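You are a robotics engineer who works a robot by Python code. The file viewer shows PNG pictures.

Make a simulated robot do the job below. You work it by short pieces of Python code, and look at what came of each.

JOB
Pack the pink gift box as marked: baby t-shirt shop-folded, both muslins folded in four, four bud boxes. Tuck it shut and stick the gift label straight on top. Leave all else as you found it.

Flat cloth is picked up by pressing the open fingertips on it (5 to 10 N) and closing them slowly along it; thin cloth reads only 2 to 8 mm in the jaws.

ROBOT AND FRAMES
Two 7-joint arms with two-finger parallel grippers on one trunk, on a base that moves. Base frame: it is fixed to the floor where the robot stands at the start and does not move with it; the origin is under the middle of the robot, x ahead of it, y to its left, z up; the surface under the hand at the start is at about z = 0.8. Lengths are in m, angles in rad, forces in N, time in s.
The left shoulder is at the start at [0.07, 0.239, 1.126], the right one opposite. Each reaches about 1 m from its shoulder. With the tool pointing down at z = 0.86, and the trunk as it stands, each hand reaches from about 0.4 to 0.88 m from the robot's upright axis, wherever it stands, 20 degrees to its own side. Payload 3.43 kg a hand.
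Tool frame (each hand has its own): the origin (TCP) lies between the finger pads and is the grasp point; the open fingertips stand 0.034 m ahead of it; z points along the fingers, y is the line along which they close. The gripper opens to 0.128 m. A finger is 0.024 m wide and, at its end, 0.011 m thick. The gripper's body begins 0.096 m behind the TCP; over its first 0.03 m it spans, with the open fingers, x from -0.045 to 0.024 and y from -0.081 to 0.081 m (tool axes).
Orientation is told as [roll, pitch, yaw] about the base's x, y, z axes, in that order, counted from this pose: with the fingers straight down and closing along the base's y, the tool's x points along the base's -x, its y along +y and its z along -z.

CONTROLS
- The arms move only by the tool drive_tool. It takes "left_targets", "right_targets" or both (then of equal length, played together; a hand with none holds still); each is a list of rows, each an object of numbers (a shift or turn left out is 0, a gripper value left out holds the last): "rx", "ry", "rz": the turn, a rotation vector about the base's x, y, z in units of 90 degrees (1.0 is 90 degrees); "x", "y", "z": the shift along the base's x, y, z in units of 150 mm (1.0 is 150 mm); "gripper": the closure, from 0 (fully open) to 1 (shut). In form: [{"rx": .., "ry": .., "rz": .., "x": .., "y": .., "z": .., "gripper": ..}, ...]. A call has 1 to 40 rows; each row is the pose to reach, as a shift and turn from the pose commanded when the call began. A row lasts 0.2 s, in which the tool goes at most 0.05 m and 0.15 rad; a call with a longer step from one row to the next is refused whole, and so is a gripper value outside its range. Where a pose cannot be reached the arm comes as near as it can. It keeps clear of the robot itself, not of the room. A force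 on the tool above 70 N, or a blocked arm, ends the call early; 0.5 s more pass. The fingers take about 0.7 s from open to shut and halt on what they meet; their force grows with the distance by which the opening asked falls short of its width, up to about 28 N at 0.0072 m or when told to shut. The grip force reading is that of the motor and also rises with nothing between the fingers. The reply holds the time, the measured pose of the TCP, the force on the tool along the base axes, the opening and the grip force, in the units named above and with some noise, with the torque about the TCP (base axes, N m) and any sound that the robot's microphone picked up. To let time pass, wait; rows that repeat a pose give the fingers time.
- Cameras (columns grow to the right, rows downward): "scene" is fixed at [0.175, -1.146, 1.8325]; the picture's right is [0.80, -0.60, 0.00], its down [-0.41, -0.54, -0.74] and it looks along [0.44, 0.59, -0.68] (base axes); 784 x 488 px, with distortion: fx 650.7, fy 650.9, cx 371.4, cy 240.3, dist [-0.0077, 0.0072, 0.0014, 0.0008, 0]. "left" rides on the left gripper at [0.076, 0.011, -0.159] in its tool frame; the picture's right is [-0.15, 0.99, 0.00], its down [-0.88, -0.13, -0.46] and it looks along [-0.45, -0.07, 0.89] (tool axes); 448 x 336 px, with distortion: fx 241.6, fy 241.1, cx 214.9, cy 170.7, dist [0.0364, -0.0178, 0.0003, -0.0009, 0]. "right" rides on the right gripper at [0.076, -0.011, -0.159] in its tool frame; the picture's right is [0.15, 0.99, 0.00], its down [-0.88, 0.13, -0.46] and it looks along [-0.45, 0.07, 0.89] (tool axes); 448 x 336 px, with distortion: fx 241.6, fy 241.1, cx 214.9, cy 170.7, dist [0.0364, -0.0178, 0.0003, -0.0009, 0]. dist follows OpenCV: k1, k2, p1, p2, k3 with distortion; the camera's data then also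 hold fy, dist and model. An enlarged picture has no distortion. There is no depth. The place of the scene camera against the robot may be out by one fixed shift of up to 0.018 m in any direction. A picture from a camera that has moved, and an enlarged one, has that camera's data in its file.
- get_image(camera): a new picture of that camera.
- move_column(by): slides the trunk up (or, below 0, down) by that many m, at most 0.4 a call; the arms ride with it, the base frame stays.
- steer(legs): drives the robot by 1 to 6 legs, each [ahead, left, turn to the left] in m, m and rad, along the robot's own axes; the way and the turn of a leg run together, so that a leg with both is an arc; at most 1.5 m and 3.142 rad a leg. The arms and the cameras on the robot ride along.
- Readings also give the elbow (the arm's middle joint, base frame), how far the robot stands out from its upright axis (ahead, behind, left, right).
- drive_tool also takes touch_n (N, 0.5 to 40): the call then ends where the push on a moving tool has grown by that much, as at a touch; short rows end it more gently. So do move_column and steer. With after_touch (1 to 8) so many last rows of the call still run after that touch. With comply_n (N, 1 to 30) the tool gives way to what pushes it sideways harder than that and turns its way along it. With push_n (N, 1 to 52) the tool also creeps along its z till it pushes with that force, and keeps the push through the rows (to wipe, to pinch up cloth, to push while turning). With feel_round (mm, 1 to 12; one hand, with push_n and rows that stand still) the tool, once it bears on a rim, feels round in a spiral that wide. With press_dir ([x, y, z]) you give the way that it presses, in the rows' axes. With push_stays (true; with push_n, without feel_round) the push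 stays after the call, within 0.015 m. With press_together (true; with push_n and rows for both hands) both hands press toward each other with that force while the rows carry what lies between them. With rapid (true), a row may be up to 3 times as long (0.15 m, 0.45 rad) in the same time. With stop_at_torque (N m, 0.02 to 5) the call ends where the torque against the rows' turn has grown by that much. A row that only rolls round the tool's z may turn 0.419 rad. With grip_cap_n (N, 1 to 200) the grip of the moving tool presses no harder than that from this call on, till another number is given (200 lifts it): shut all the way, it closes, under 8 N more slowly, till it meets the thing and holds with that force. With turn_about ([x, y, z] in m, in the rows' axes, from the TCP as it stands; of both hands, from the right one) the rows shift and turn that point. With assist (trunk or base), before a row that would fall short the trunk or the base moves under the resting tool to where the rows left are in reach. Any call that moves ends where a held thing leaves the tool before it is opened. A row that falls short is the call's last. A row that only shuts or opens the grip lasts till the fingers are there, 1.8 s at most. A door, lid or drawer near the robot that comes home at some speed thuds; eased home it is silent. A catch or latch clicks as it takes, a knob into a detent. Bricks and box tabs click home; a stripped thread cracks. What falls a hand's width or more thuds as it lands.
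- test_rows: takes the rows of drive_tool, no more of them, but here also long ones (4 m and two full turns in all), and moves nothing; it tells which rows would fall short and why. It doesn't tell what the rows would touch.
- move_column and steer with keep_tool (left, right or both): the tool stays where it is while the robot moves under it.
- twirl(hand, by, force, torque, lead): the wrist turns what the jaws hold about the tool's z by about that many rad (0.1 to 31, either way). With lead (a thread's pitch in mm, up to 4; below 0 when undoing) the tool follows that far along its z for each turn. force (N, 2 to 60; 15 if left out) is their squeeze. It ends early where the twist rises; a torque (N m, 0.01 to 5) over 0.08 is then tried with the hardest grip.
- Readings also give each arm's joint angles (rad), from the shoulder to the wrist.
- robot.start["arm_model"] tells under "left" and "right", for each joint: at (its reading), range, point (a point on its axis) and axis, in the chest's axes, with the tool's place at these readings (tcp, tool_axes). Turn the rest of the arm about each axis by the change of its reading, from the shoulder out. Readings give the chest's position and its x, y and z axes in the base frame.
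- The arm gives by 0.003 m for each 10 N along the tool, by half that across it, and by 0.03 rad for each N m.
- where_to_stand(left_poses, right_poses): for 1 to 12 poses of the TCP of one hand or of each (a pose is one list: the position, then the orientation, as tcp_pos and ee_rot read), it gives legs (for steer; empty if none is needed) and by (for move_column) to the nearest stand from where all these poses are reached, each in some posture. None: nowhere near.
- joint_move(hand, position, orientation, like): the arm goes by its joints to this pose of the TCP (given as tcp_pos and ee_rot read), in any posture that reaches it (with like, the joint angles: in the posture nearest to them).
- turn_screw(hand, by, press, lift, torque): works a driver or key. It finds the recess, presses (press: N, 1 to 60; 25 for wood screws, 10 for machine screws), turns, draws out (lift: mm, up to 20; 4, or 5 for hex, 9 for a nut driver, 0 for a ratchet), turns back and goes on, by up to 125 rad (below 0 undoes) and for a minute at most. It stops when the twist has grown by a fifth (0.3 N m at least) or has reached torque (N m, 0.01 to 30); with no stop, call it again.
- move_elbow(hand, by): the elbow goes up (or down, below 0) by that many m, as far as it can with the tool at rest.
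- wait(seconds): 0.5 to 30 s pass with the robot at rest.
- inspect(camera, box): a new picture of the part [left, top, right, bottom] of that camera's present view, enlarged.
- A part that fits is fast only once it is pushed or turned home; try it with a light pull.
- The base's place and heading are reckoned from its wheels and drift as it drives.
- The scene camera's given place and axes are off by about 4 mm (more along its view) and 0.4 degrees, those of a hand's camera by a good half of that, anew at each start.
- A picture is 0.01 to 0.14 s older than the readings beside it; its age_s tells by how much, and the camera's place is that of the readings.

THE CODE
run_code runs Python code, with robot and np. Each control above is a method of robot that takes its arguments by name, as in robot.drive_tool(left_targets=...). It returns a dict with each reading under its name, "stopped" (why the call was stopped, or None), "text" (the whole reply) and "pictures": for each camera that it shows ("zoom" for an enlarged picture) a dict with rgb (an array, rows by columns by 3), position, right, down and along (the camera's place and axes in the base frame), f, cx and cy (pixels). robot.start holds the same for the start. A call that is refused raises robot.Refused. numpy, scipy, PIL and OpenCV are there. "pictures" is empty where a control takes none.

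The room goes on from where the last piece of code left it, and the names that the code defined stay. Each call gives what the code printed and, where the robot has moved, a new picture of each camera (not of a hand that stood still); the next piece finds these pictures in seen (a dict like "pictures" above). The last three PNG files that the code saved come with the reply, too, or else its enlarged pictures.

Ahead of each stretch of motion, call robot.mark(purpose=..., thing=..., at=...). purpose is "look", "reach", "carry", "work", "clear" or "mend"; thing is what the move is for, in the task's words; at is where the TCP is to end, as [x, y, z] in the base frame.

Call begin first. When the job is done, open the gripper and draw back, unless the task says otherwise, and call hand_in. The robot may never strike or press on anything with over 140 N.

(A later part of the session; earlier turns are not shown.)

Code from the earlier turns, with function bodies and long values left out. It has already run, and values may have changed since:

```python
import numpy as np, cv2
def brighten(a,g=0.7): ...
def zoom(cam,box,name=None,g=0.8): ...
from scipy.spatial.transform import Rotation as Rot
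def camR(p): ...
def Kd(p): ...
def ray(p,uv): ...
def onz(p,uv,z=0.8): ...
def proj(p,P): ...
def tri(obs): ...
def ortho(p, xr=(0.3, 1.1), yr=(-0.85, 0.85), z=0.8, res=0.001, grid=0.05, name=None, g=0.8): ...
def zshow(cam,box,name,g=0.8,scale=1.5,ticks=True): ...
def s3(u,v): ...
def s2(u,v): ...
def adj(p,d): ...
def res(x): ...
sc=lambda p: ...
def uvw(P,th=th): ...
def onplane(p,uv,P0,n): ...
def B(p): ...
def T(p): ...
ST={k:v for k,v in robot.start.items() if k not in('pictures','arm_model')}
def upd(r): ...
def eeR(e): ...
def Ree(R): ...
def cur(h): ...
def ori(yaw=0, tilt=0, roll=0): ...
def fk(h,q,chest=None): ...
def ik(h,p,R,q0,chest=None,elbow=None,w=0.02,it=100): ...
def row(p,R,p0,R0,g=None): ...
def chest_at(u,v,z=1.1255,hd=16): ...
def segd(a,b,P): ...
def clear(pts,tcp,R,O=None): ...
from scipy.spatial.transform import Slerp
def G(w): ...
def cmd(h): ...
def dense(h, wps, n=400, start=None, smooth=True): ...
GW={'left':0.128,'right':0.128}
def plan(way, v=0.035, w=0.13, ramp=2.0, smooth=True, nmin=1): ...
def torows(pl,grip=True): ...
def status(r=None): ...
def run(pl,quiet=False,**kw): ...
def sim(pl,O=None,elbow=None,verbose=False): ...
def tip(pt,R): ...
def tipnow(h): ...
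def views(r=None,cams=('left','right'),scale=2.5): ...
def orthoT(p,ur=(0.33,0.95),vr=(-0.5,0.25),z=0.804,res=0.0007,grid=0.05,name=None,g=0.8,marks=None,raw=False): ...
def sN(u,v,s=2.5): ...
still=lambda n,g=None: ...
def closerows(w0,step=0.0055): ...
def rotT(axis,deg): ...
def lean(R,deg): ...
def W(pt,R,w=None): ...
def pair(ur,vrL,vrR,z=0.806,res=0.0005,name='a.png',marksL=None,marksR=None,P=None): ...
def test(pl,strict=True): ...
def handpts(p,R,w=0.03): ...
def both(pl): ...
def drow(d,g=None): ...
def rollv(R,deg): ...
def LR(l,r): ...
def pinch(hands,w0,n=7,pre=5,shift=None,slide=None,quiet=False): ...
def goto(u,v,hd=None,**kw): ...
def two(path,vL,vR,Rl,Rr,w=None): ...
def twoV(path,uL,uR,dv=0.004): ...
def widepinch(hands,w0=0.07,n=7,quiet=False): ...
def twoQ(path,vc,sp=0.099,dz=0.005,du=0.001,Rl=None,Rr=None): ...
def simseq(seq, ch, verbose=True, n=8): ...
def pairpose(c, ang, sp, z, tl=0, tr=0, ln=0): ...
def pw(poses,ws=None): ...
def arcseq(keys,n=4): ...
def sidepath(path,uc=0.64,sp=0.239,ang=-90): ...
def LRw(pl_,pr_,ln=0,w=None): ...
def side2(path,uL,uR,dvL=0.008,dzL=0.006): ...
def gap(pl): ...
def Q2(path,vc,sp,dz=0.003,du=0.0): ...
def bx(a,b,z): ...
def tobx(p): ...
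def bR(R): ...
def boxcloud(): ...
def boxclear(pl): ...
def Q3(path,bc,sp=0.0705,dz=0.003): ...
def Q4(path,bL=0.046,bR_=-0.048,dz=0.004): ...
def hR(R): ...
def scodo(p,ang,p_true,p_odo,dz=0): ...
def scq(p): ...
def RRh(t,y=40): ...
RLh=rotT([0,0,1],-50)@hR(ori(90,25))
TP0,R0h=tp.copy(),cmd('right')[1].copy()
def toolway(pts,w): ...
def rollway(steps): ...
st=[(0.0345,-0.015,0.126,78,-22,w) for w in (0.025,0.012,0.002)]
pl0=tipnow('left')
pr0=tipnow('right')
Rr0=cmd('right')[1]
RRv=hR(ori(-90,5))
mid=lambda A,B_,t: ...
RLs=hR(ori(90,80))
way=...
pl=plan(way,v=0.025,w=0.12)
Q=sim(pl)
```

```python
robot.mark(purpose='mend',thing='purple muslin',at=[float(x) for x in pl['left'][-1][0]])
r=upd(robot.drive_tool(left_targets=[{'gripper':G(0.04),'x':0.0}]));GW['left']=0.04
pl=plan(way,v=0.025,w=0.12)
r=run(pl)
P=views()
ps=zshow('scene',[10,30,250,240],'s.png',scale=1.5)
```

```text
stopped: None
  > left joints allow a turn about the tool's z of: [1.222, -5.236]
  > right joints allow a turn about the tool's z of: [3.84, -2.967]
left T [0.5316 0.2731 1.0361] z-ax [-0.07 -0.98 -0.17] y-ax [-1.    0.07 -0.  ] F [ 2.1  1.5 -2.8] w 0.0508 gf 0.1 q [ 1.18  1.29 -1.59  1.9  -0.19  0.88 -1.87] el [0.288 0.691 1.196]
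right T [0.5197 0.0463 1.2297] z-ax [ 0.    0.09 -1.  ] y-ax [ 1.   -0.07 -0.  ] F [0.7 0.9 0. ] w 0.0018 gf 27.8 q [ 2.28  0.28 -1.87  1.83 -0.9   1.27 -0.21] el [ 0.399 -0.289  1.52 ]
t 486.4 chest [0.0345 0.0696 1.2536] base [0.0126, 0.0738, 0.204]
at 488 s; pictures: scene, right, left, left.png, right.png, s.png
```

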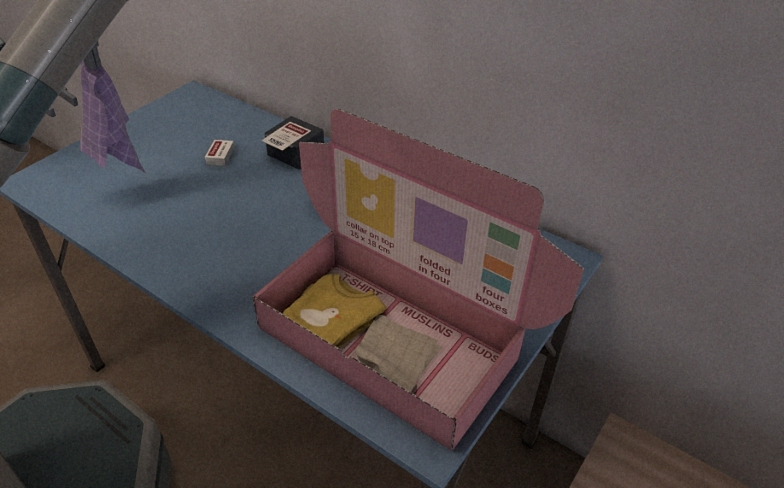

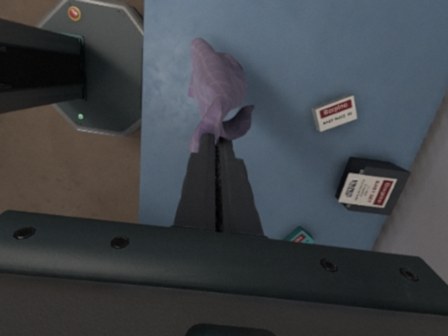

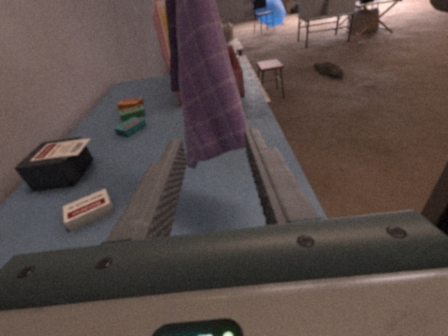

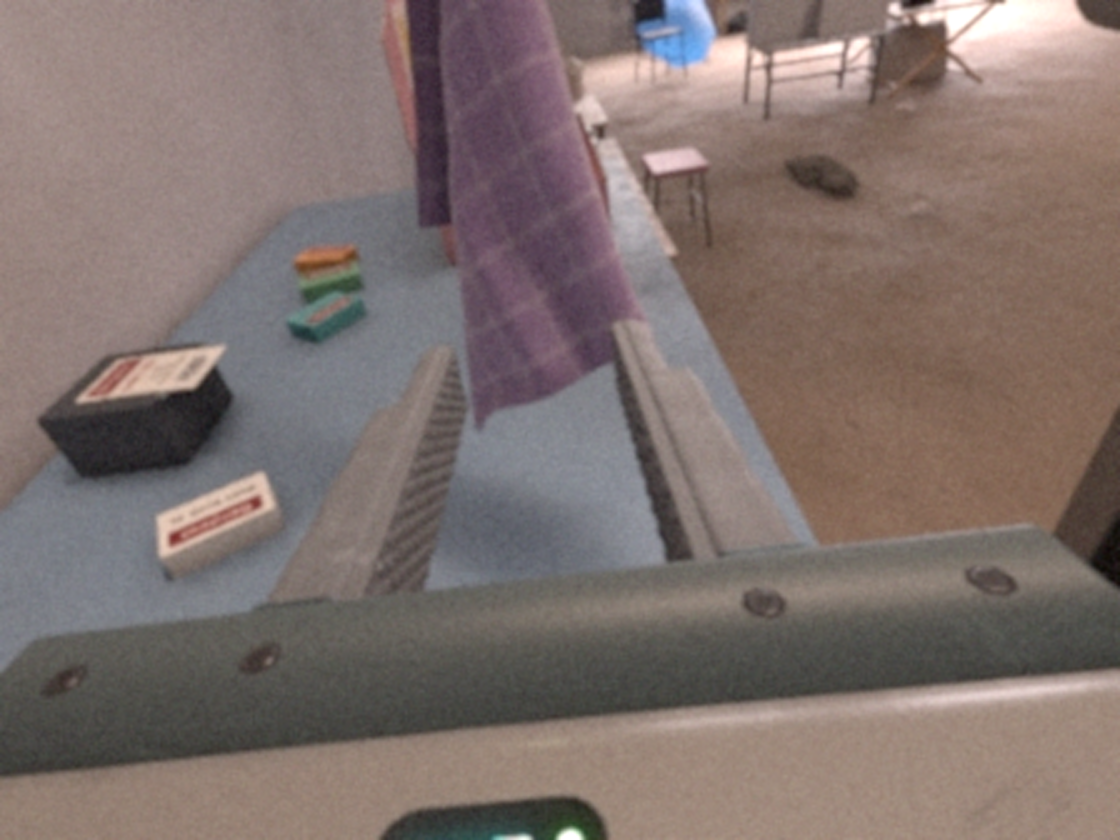

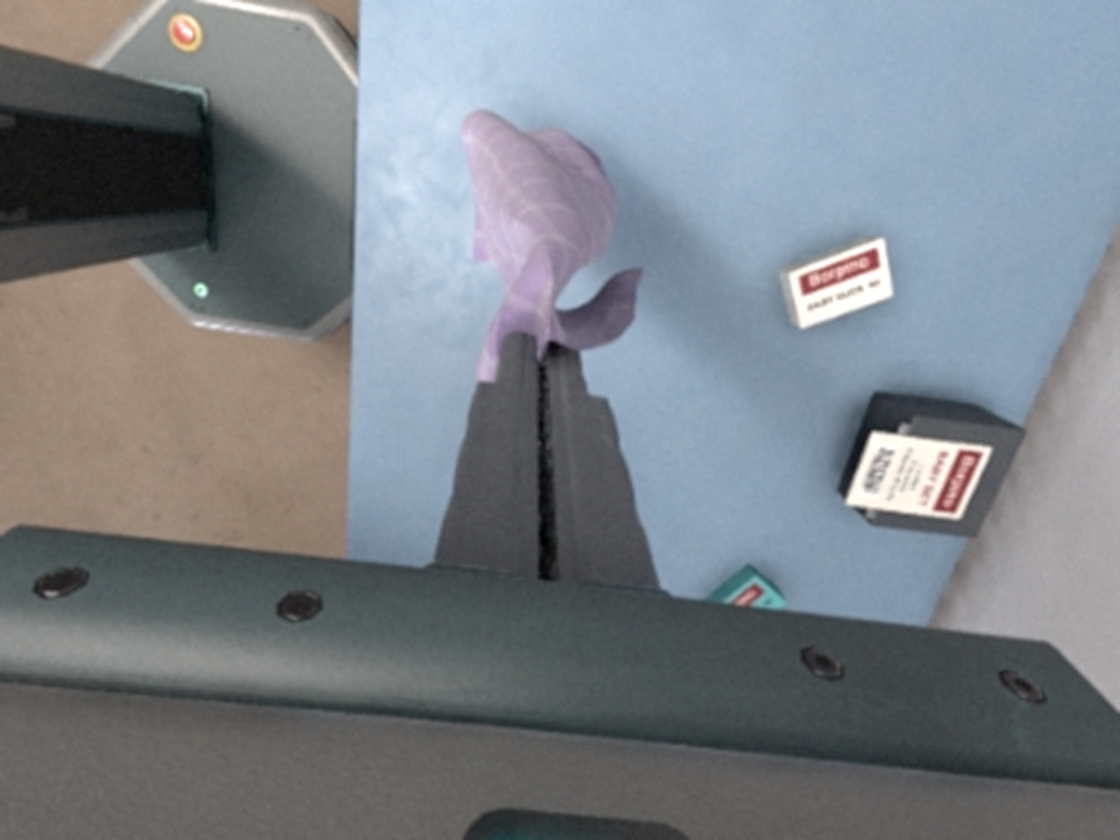

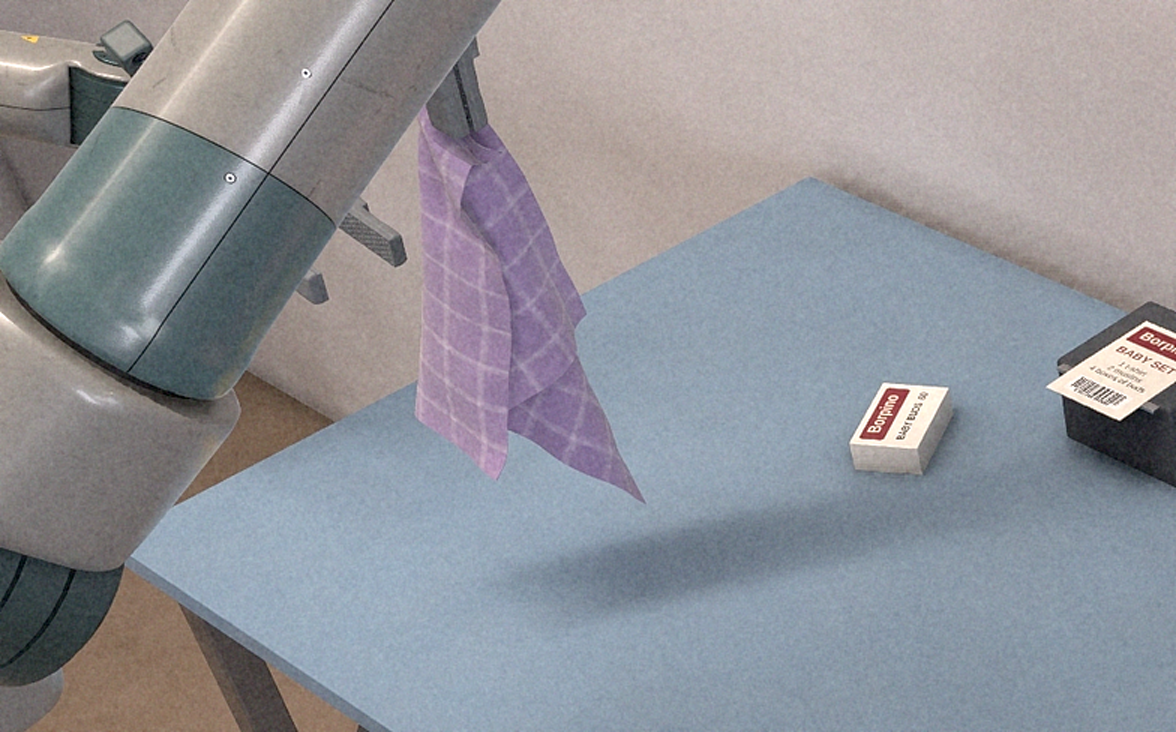

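```python
q=scq(ps);tr=tipnow('right')
for nm,obs in [('X1',[(q,(497,480)),(P['right'],sN(475,261))]),('X2',[(q,(645,503)),(P['left'],sN(478,428))]),('X3',[(q,(586,315)),(P['right'],sN(643,268)),(P['left'],sN(418,225))]),('X3b',[(P['right'],sN(643,268)),(P['left'],sN(418,225))]),('X4',[(q,(415,415)),(P['right'],sN(470,112))]),('A near',[(q,(462,210)),(P['right'],sN(478,381))])]:
    X,e=tri(obs);print(nm,T(X),'d %.3f'%np.linalg.norm(T(X)-tr),e)
pr_=zshow('right',[170,30,290,170],'r.png',scale=2.4,g=0.7)
ps=zshow('scene',[60,50,170,180],'s.png',scale=1.8)
```

```text
X1 [0.4743 0.0552 0.9605] d 0.240 [array([ 4.2, -1. ]), array([-1.3, -0.9])]
X2 [0.5773 0.0554 0.878 ] d 0.323 [array([ 2.5, -2.7]), array([1.3, 0.5])]
X3 [0.5804 0.0651 1.0309] d 0.176 [array([ 1.6, -5.7]), array([-0.5,  0.6]), array([1.9, 1.9])]
X3b [0.5813 0.0664 1.0343] d 0.174 [array([0.6, 0. ]), array([ 0.6, -0. ])]
X4 [0.4756 0.1414 0.9779] d 0.241 [array([-6.9,  0.8]), array([2.3, 2. ])]
A near [0.4947 0.0313 1.1574] d 0.049 [array([ 2.7, -0.9]), array([-1.3, -0.9])]
at 490 s; pictures: r.png, s.png
```

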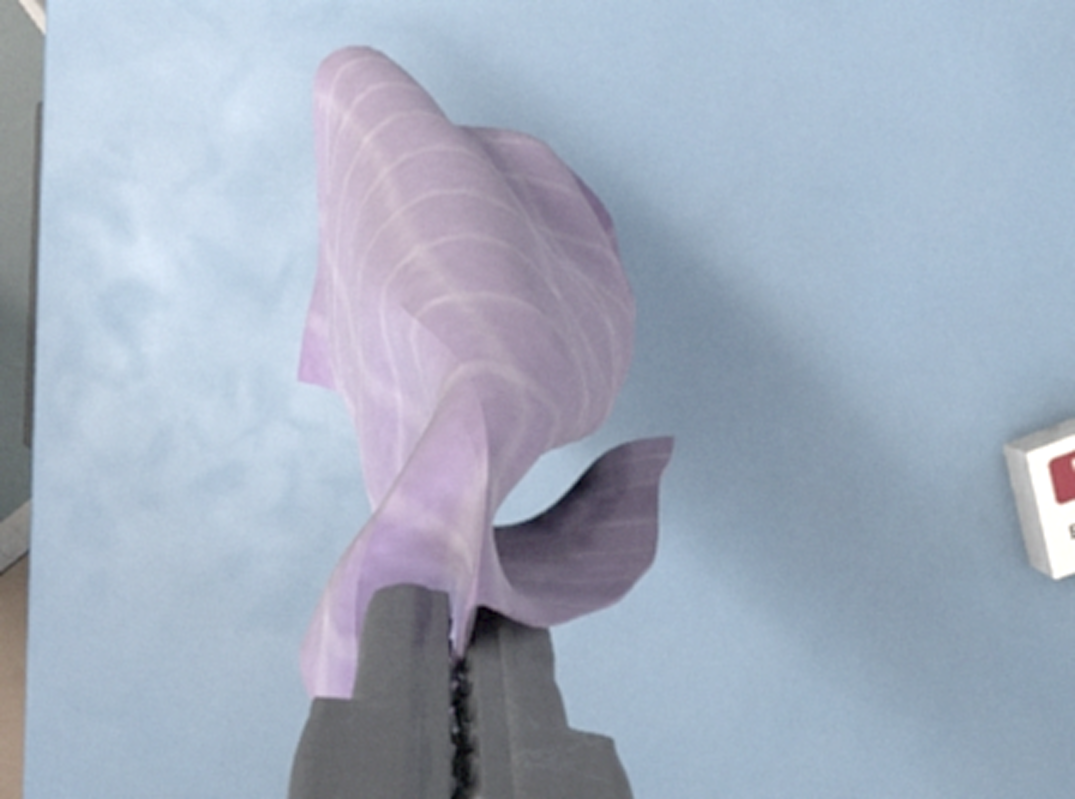

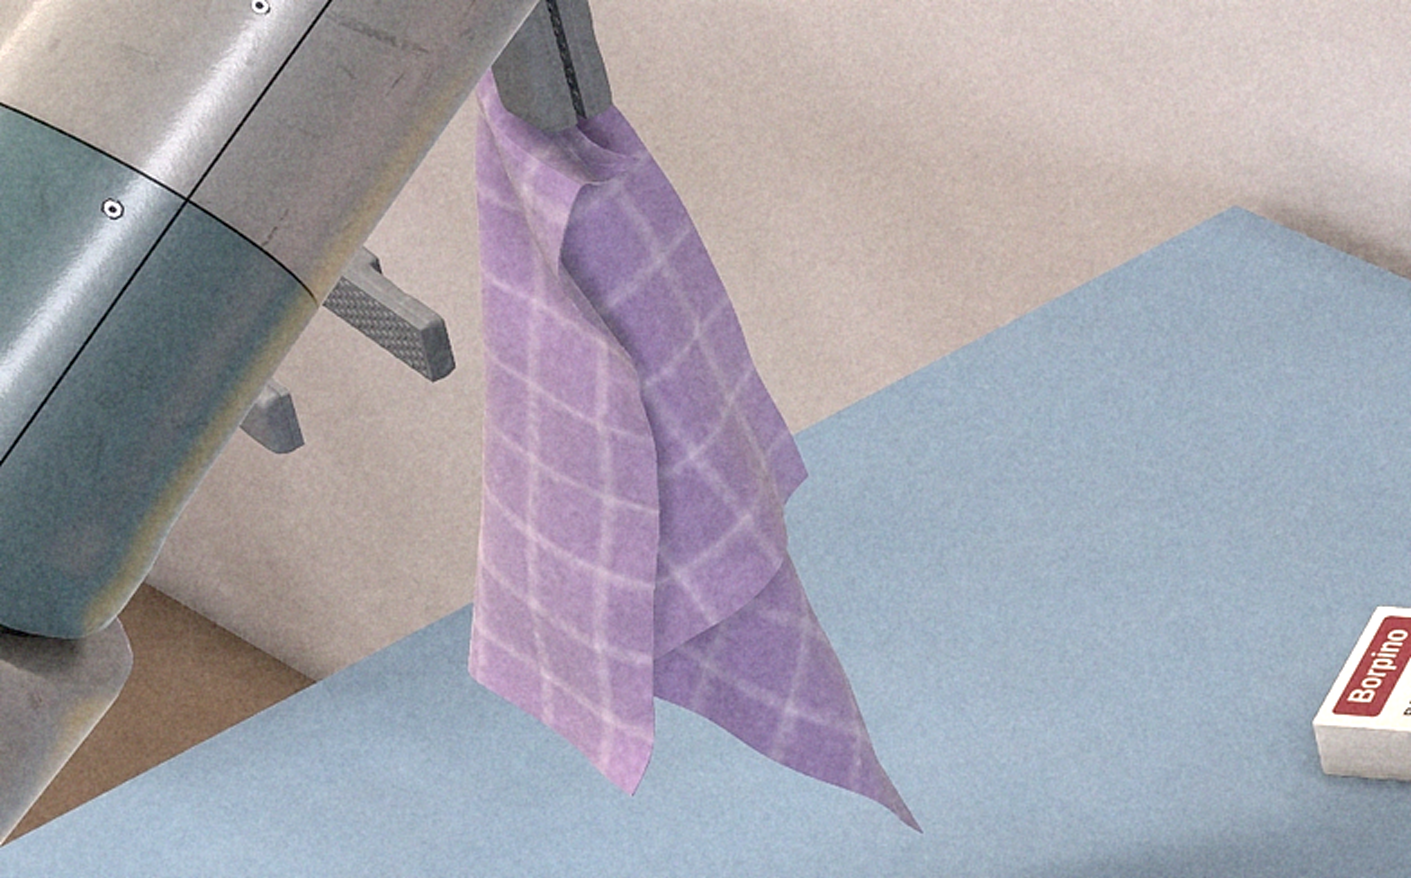

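```python
def RLg(dirdeg,t): return rotT([0,0,1],dirdeg+90)@ori(90,t)
rs=[W([0.52,0.05,1.195],rotT([0,0,1],-a)@RRv) for a in (50,100,150)]
way={'left':[W([0.51,0.235,1.01],RLg(-82,84),0.05),W([0.505,0.20,0.99],RLg(-70,88),0.045),W([0.527,0.13,0.98],RLg(-60,92),0.04)],'right':rs}
pl=plan(way,v=0.025,w=0.14)
test(pl);both(pl)
robot.mark(purpose='mend',thing='purple muslin',at=[float(x) for x in pl['left'][-1][0]])
r=run(pl)
P=views()
ps=zshow('scene',[40,50,190,200],'s.png',scale=1.7)
```

```text
21 rows; every row is in reach
left err 0.0001 {'upper': 0.795, 'fore': 0.739, 'hand': 0.608} q [ 0.13  0.98 -0.76  2.25  0.6   0.06 -2.98] el [0.2021 0.6417 1.0015]
right err 0.0 {'upper': 0.359, 'fore': 0.379, 'hand': 0.435} q [ 2.71 -0.11 -2.44  1.78 -0.34  1.    1.91] el [ 0.286  -0.1219  1.6286]
hand-hand 0.210 arm-hand 0.345
stopped: None
  > left joints allow a turn about the tool's z of: [1.92, -6.283]
  > right joints allow a turn about the tool's z of: [1.222, -5.585]
left T [0.509  0.1591 0.9796] z-ax [ 0.5  -0.86  0.04] y-ax [-0.86 -0.5  -0.  ] F [ 1.5  2.8 -4.2] w 0.0419 gf 0.1 q [ 0.11  0.98 -0.74  2.26  0.58  0.05 -2.97] el [0.197 0.64  1.001]
right T [0.5184 0.052  1.2297] z-ax [ 0.04 -0.08 -1.  ] y-ax [-0.9  -0.44  0.  ] F [ 0.7  0.3 -0.2] w 0.0018 gf 28.0 q [ 2.57  0.04 -2.23  1.79 -0.61  1.11  2.17] el [ 0.329 -0.185  1.605]
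t 494.5 chest [0.0336 0.0695 1.2544] base [0.0126, 0.0738, 0.204]
at 496 s; pictures: scene, right, left, left.png, right.png, s.png
```

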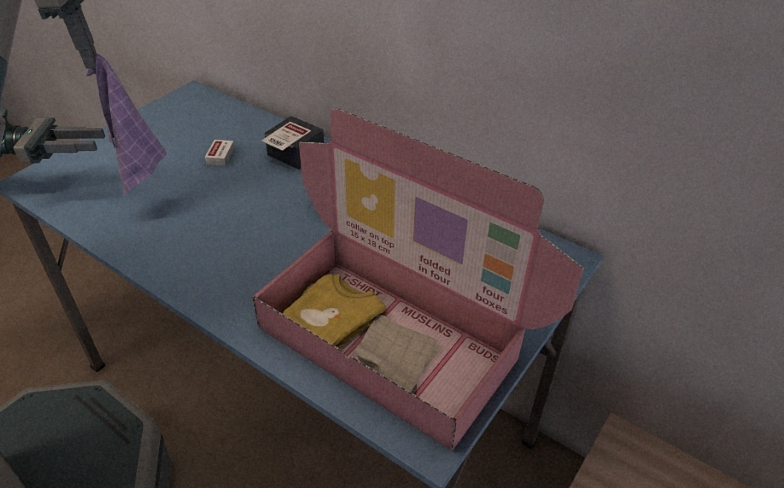

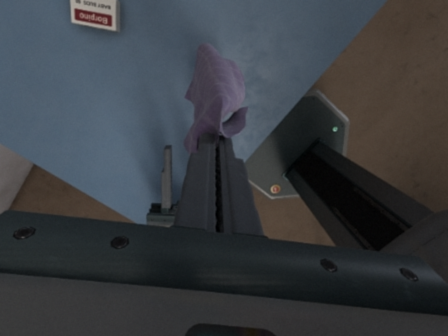

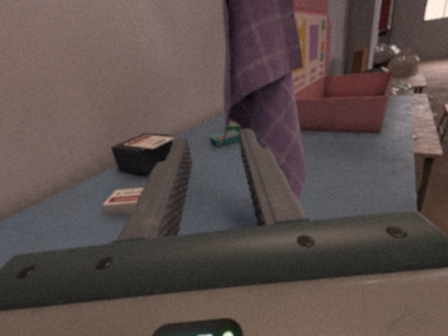

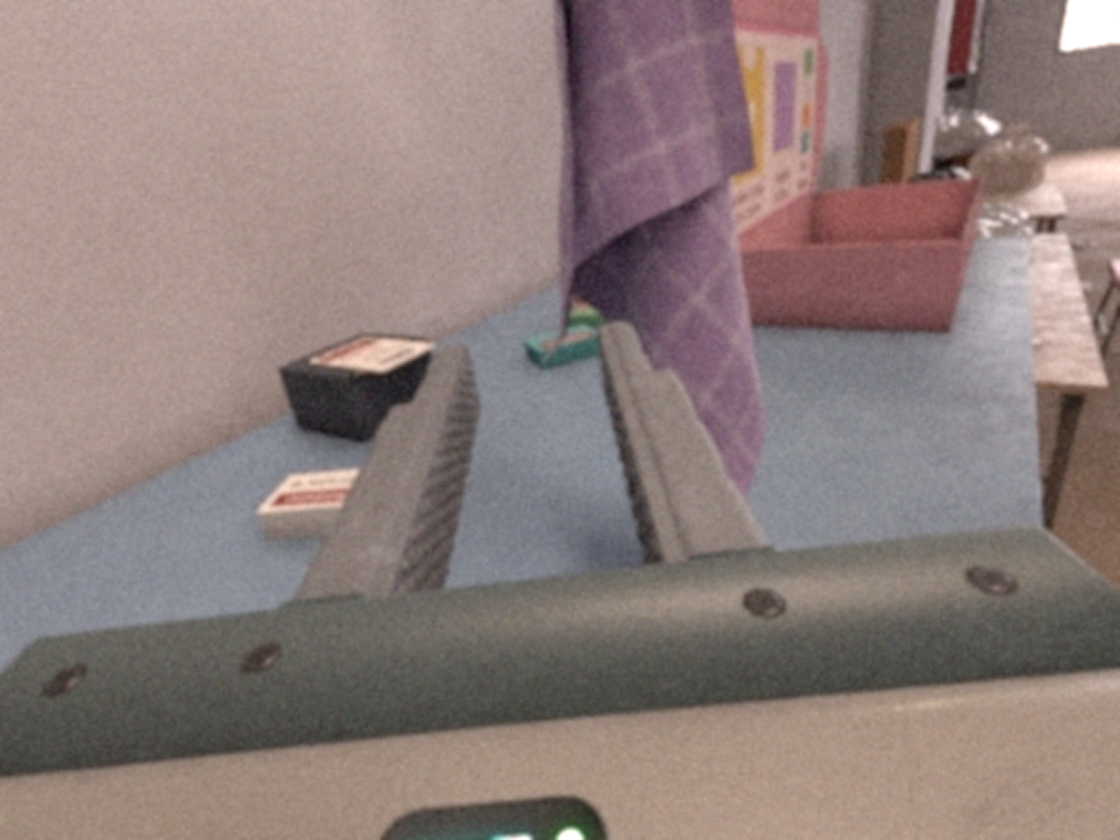

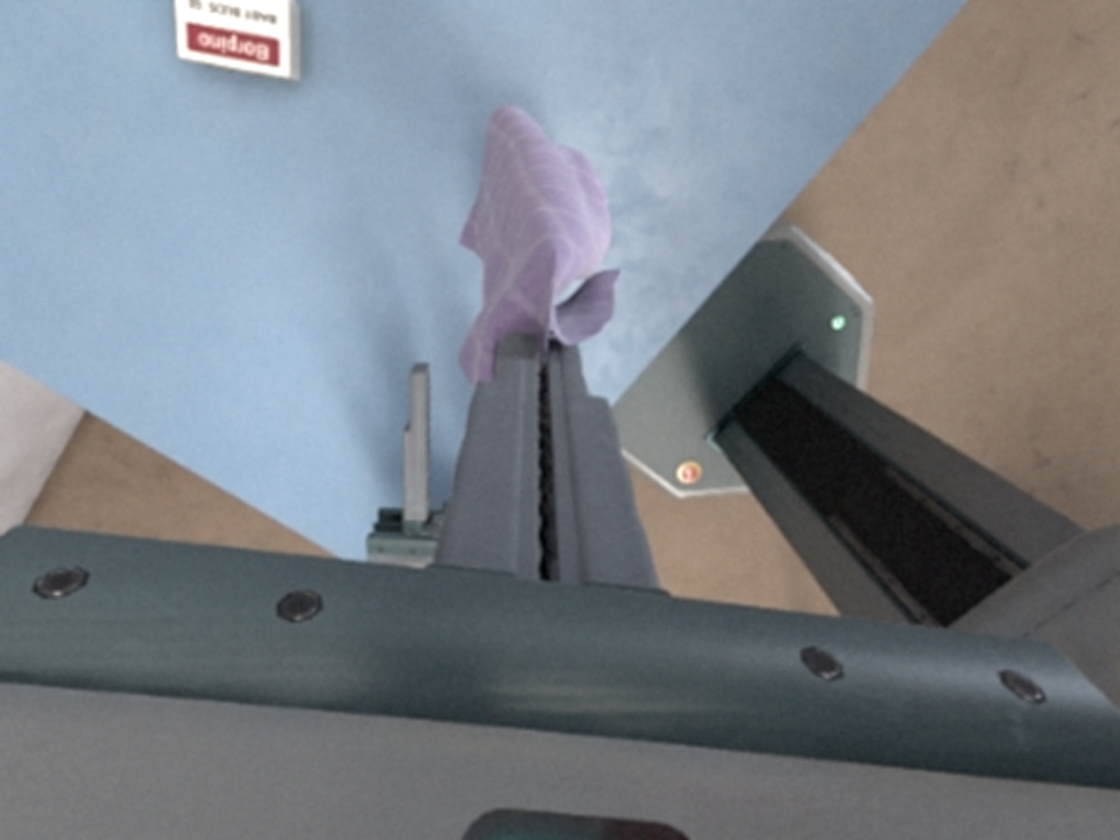

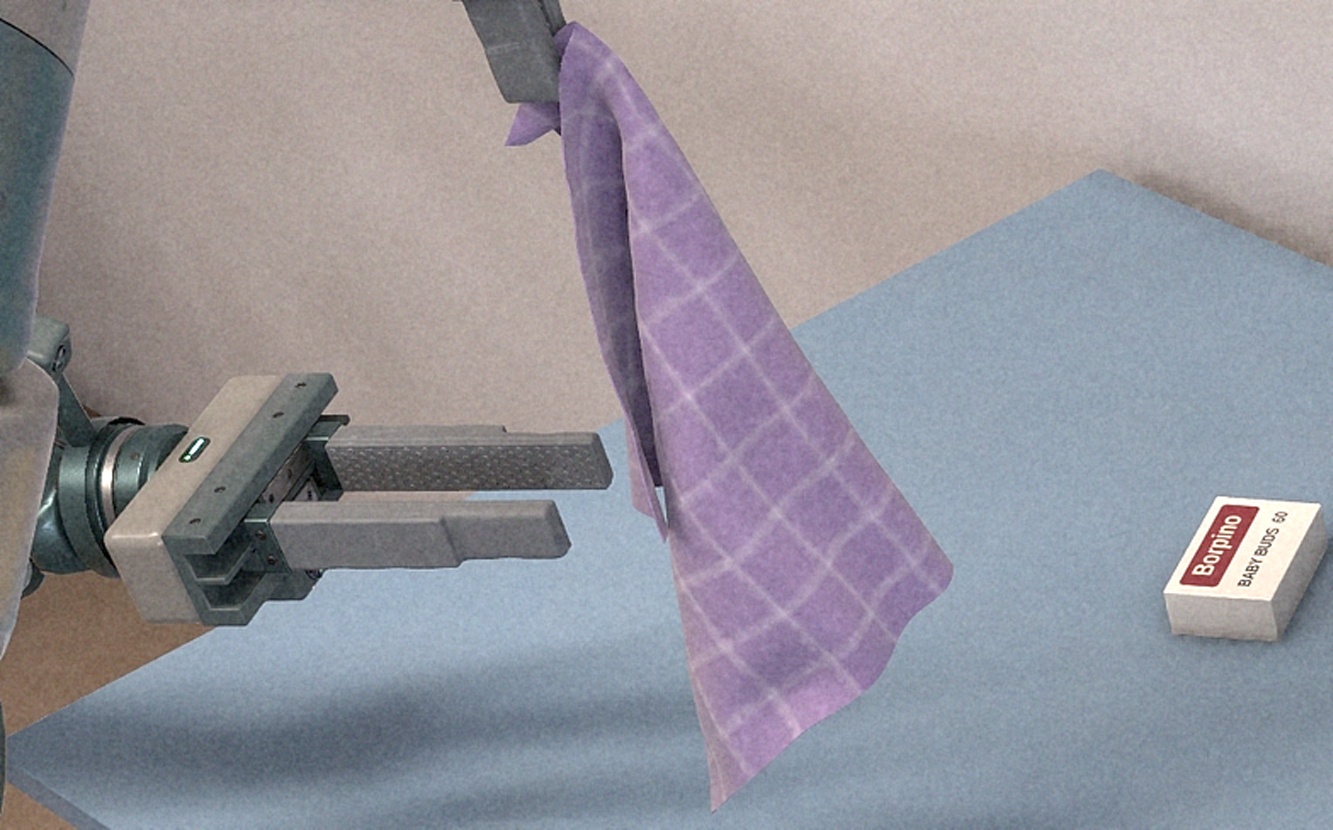

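```python
pl_=zshow('left',[170,20,330,160],'l.png',scale=2.4,g=0.6)
pr_=zshow('right',[160,30,270,165],'r.png',scale=2.4,g=0.7)
X,e=tri([(P['left'],sN(561,340)),(P['right'],sN(461,243))]);p,R=cur('left');tp=p+0.034*R[:,2];print(T(X),e,np.round(R.T@(X-tp),4))
```

```text
[0.5663 0.0557 0.9657] [array([-4.7,  0.2]), array([3.3, 0.3])] [-0.0182  0.0025  0.0836]
at 496 s; pictures: l.png, r.png
```

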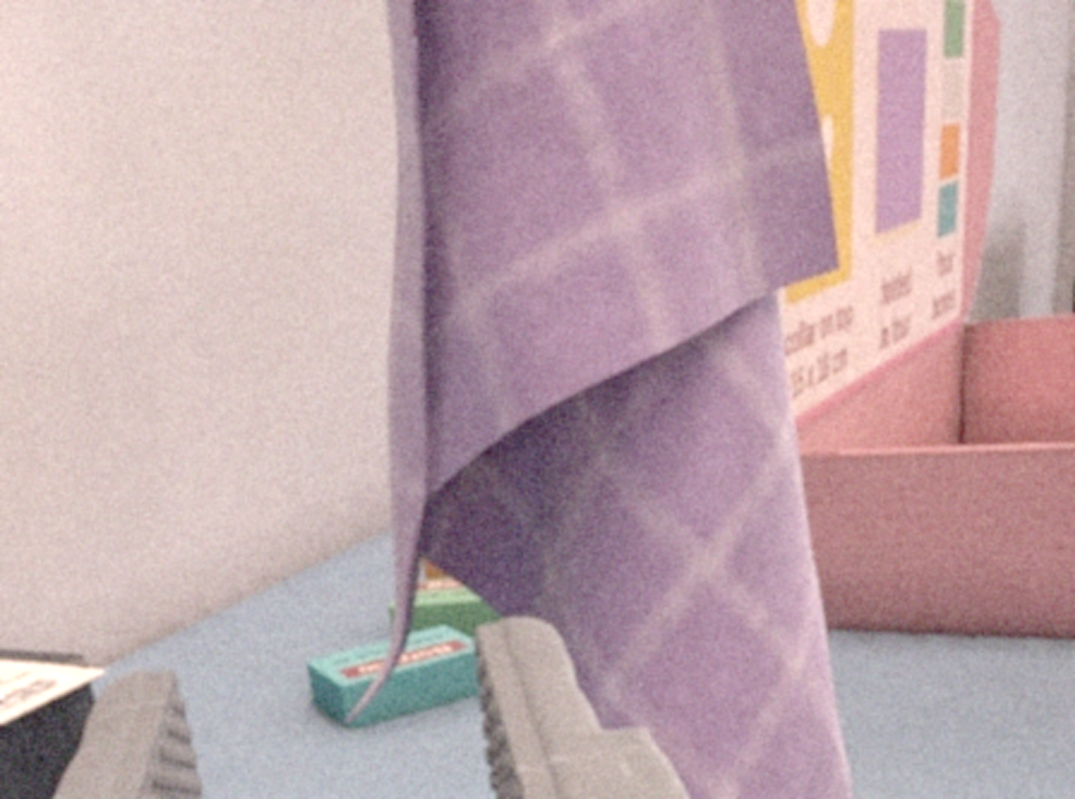

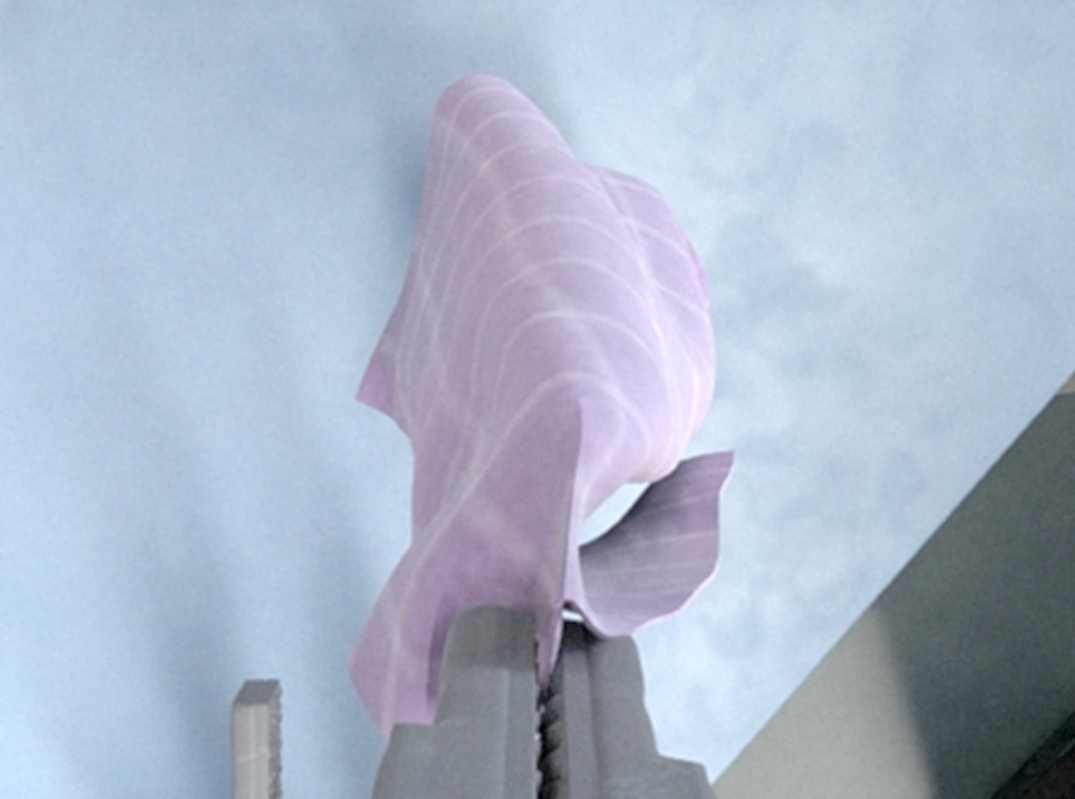

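```python
R0l=cmd('left')[1].copy();TP0=tp.copy()
for uv in [(350,720),(408,610),(428,500)]:
    v_=R.T@ray(pl_,uv)[0];o=R.T@(np.array(pl_['position'])-tp)
    print([np.round(o+v_*(z-o[2])/v_[2],4) for z in (0.07,0.083)])
pl=plan({'left':[W(T(TP0+R0l@np.array([0.001,0.011,0.05])),R0l,0.04),W(T(TP0+R0l@np.array([0.001,0.013,0.106])),R0l,0.036)]},v=0.016)
test(pl);both(pl)
robot.mark(purpose='mend',thing='purple muslin',at=[float(x) for x in pl['left'][-1][0]])
r=run(pl)
pl_=zshow('left',[150,40,310,190],'l.png',scale=2.2,g=0.6)
ps=zshow('scene',[70,100,170,200],'s.png',scale=1.3)
pr_=zshow('right',[160,30,270,165],'r.png',scale=2.2,g=0.7)
```

```text
[array([-0.0259, -0.0015,  0.07  ]), array([-0.0309, -0.0022,  0.083 ])]
[array([-0.0048,  0.0129,  0.07  ]), array([-0.0088,  0.013 ,  0.083 ])]
[array([0.0157, 0.0192, 0.07  ]), array([0.0127, 0.0196, 0.083 ])]
9 rows; every row is in reach
left err 0.0001 {'upper': 0.796, 'fore': 0.633, 'hand': 0.503} q [ 0.28  0.7  -0.81  2.17  0.53 -0.18 -2.98] el [0.2556 0.5495 0.93  ]
hand-hand 0.173 arm-hand 0.260
stopped: None
  > left joints allow a turn about the tool's z of: [1.92, -6.109]
left T [0.5495 0.0603 0.9847] z-ax [ 0.5  -0.86  0.04] y-ax [-0.86 -0.5   0.  ] F [ 1.3  2.6 -4.9] w 0.0359 gf 0.1 q [ 0.32  0.73 -0.88  2.19  0.13 -0.16 -2.56] el [0.265 0.558 0.943]
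right T [0.5182 0.0523 1.2298] z-ax [ 0.04 -0.08 -1.  ] y-ax [-0.9  -0.44  0.  ] F [ 0.9 -0.1 -0.2] w 0.0018 gf 28.3 q [ 2.57  0.03 -2.23  1.79 -0.61  1.11  2.17] el [ 0.329 -0.184  1.605]
t 498.0 chest [0.0339 0.069  1.254 ] base [0.0126, 0.0738, 0.204]
at 499 s; pictures: scene, left, l.png, s.png, r.png
```

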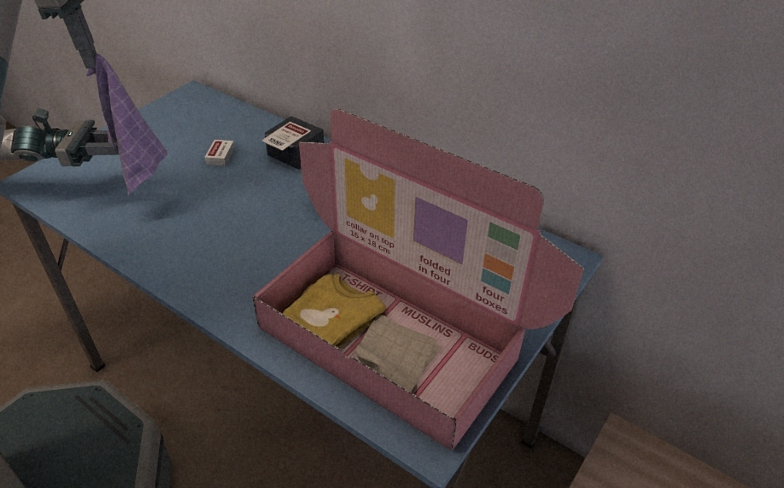

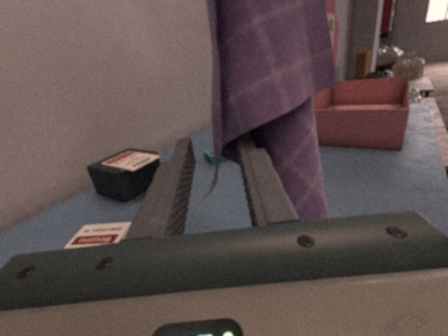

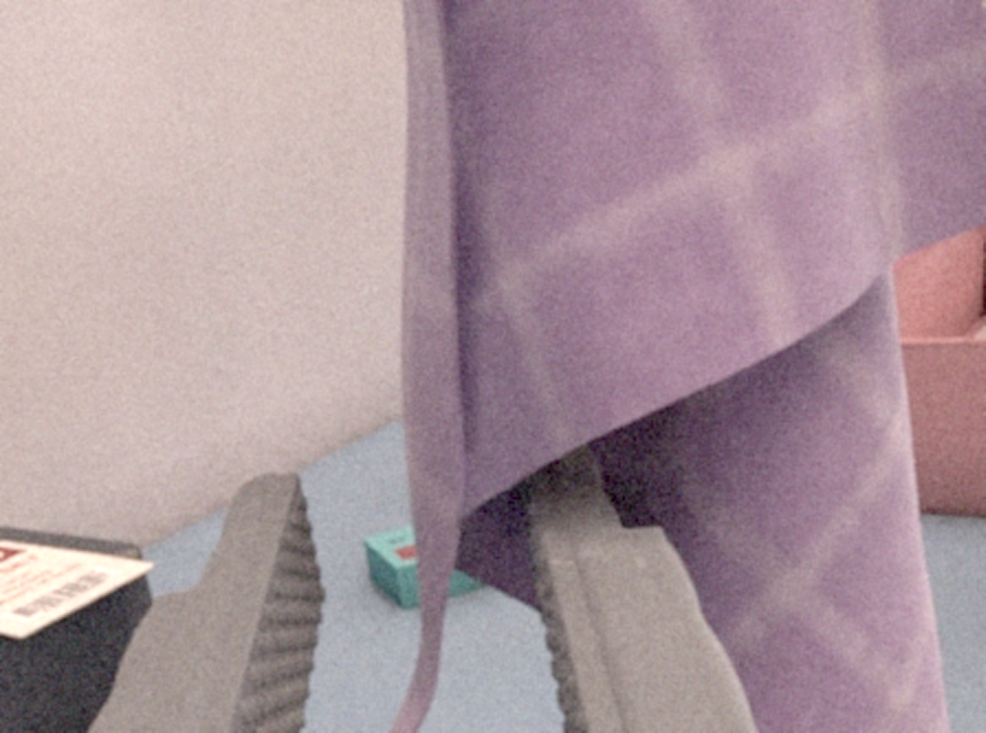

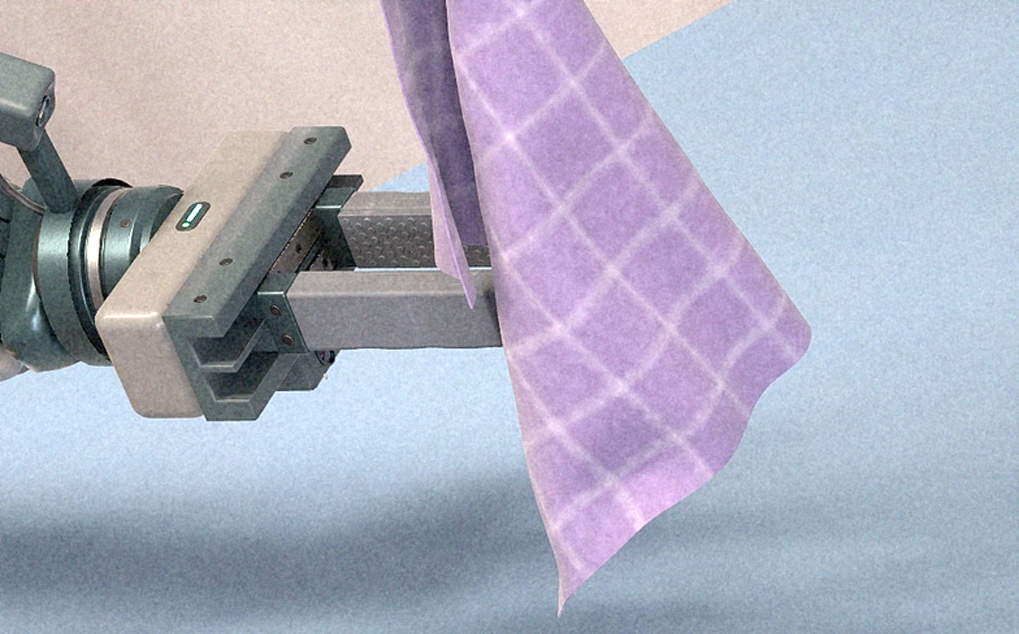

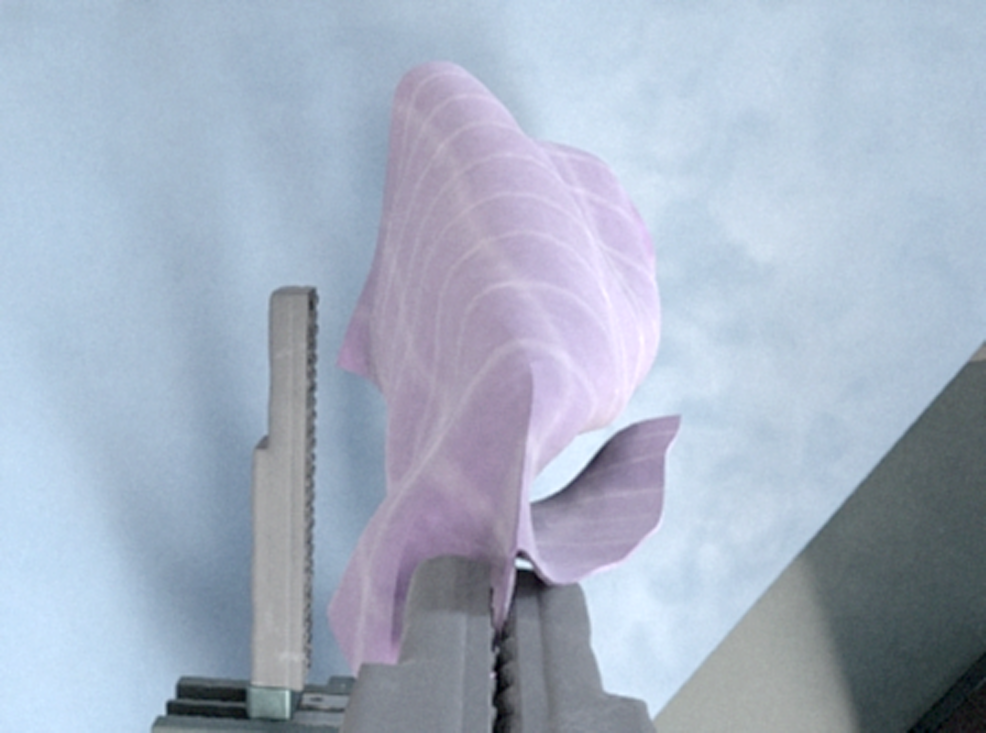

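```python
pl=plan({'left':[W(T(TP0+R0l@np.array([-0.006,0.011,0.108])),R0l,0.024)]},v=0.008)
r=run(pl,quiet=True)
r=upd(robot.drive_tool(left_targets=[{'gripper':G(0.008),'x':0.0},{'gripper':1.0,'x':0.0},{'gripper':1.0,'x':0.0}]));GW['left']=0;print(ST['left_grip_width'],ST['left_grip_force'])
way={'left':[W([0.55,0.10,1.02],RLg(-70,80)),W([0.535,0.16,1.09],RLg(-85,58)),W([0.525,0.18,1.15],RLg(-94,35))],
     'right':[W([0.52,0.03,1.19],rotT([0,0,1],-130)@RRv),W([0.52,0.0,1.17],rotT([0,0,1],-100)@RRv),W([0.52,-0.015,1.15],rotT([0,0,1],-70)@RRv)]}
pl=plan(way,v=0.025,w=0.13)
test(pl);both(pl)
robot.mark(purpose='mend',thing='purple muslin',at=[float(x) for x in pl['left'][-1][0]])
r=run(pl)
P=views(cams=('left',))
ps=zshow('scene',[10,20,210,200],'s.png',scale=1.5)
```

```text
0.0023 19.4
14 rows; every row is in reach
left err 0.0094 {'upper': 0.795, 'fore': 0.638, 'hand': 0.507} q [ 2.55  0.79 -2.54  2.13 -0.52  0.71 -1.01] el [0.3391 0.5777 1.4997]
right err 0.0001 {'upper': 0.367, 'fore': 0.38, 'hand': 0.369} q [ 2.33  0.35 -2.04  2.   -1.03  1.13  1.02] el [ 0.3778 -0.3181  1.5293]
hand-hand 0.137 arm-hand 0.184
stopped: None
  > left joints allow a turn about the tool's z of: [2.443, -4.014]
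  > right joints allow a turn about the tool's z of: [2.443, -4.189]
left T [0.5256 0.1992 1.1781] z-ax [-0.04 -0.58 -0.82] y-ax [-1.    0.07 -0.  ] F [ 1.2 -0.  -1.5] w 0.0023 gf 19.6 q [ 2.51  0.85 -2.46  2.15 -0.62  0.74 -0.91] el [0.339 0.592 1.48 ]
right T [ 0.5167 -0.016   1.1855] z-ax [ 0.08  0.02 -1.  ] y-ax [ 0.27 -0.96  0.  ] F [ 0.6  0.6 -0.2] w 0.0018 gf 28.2 q [ 2.34  0.35 -2.04  2.02 -1.03  1.14  1.04] el [ 0.376 -0.321  1.531]
t 505.2 chest [0.0344 0.0689 1.2542] base [0.0126, 0.0738, 0.204]
at 506 s; pictures: scene, right, left, left.png, s.png
```

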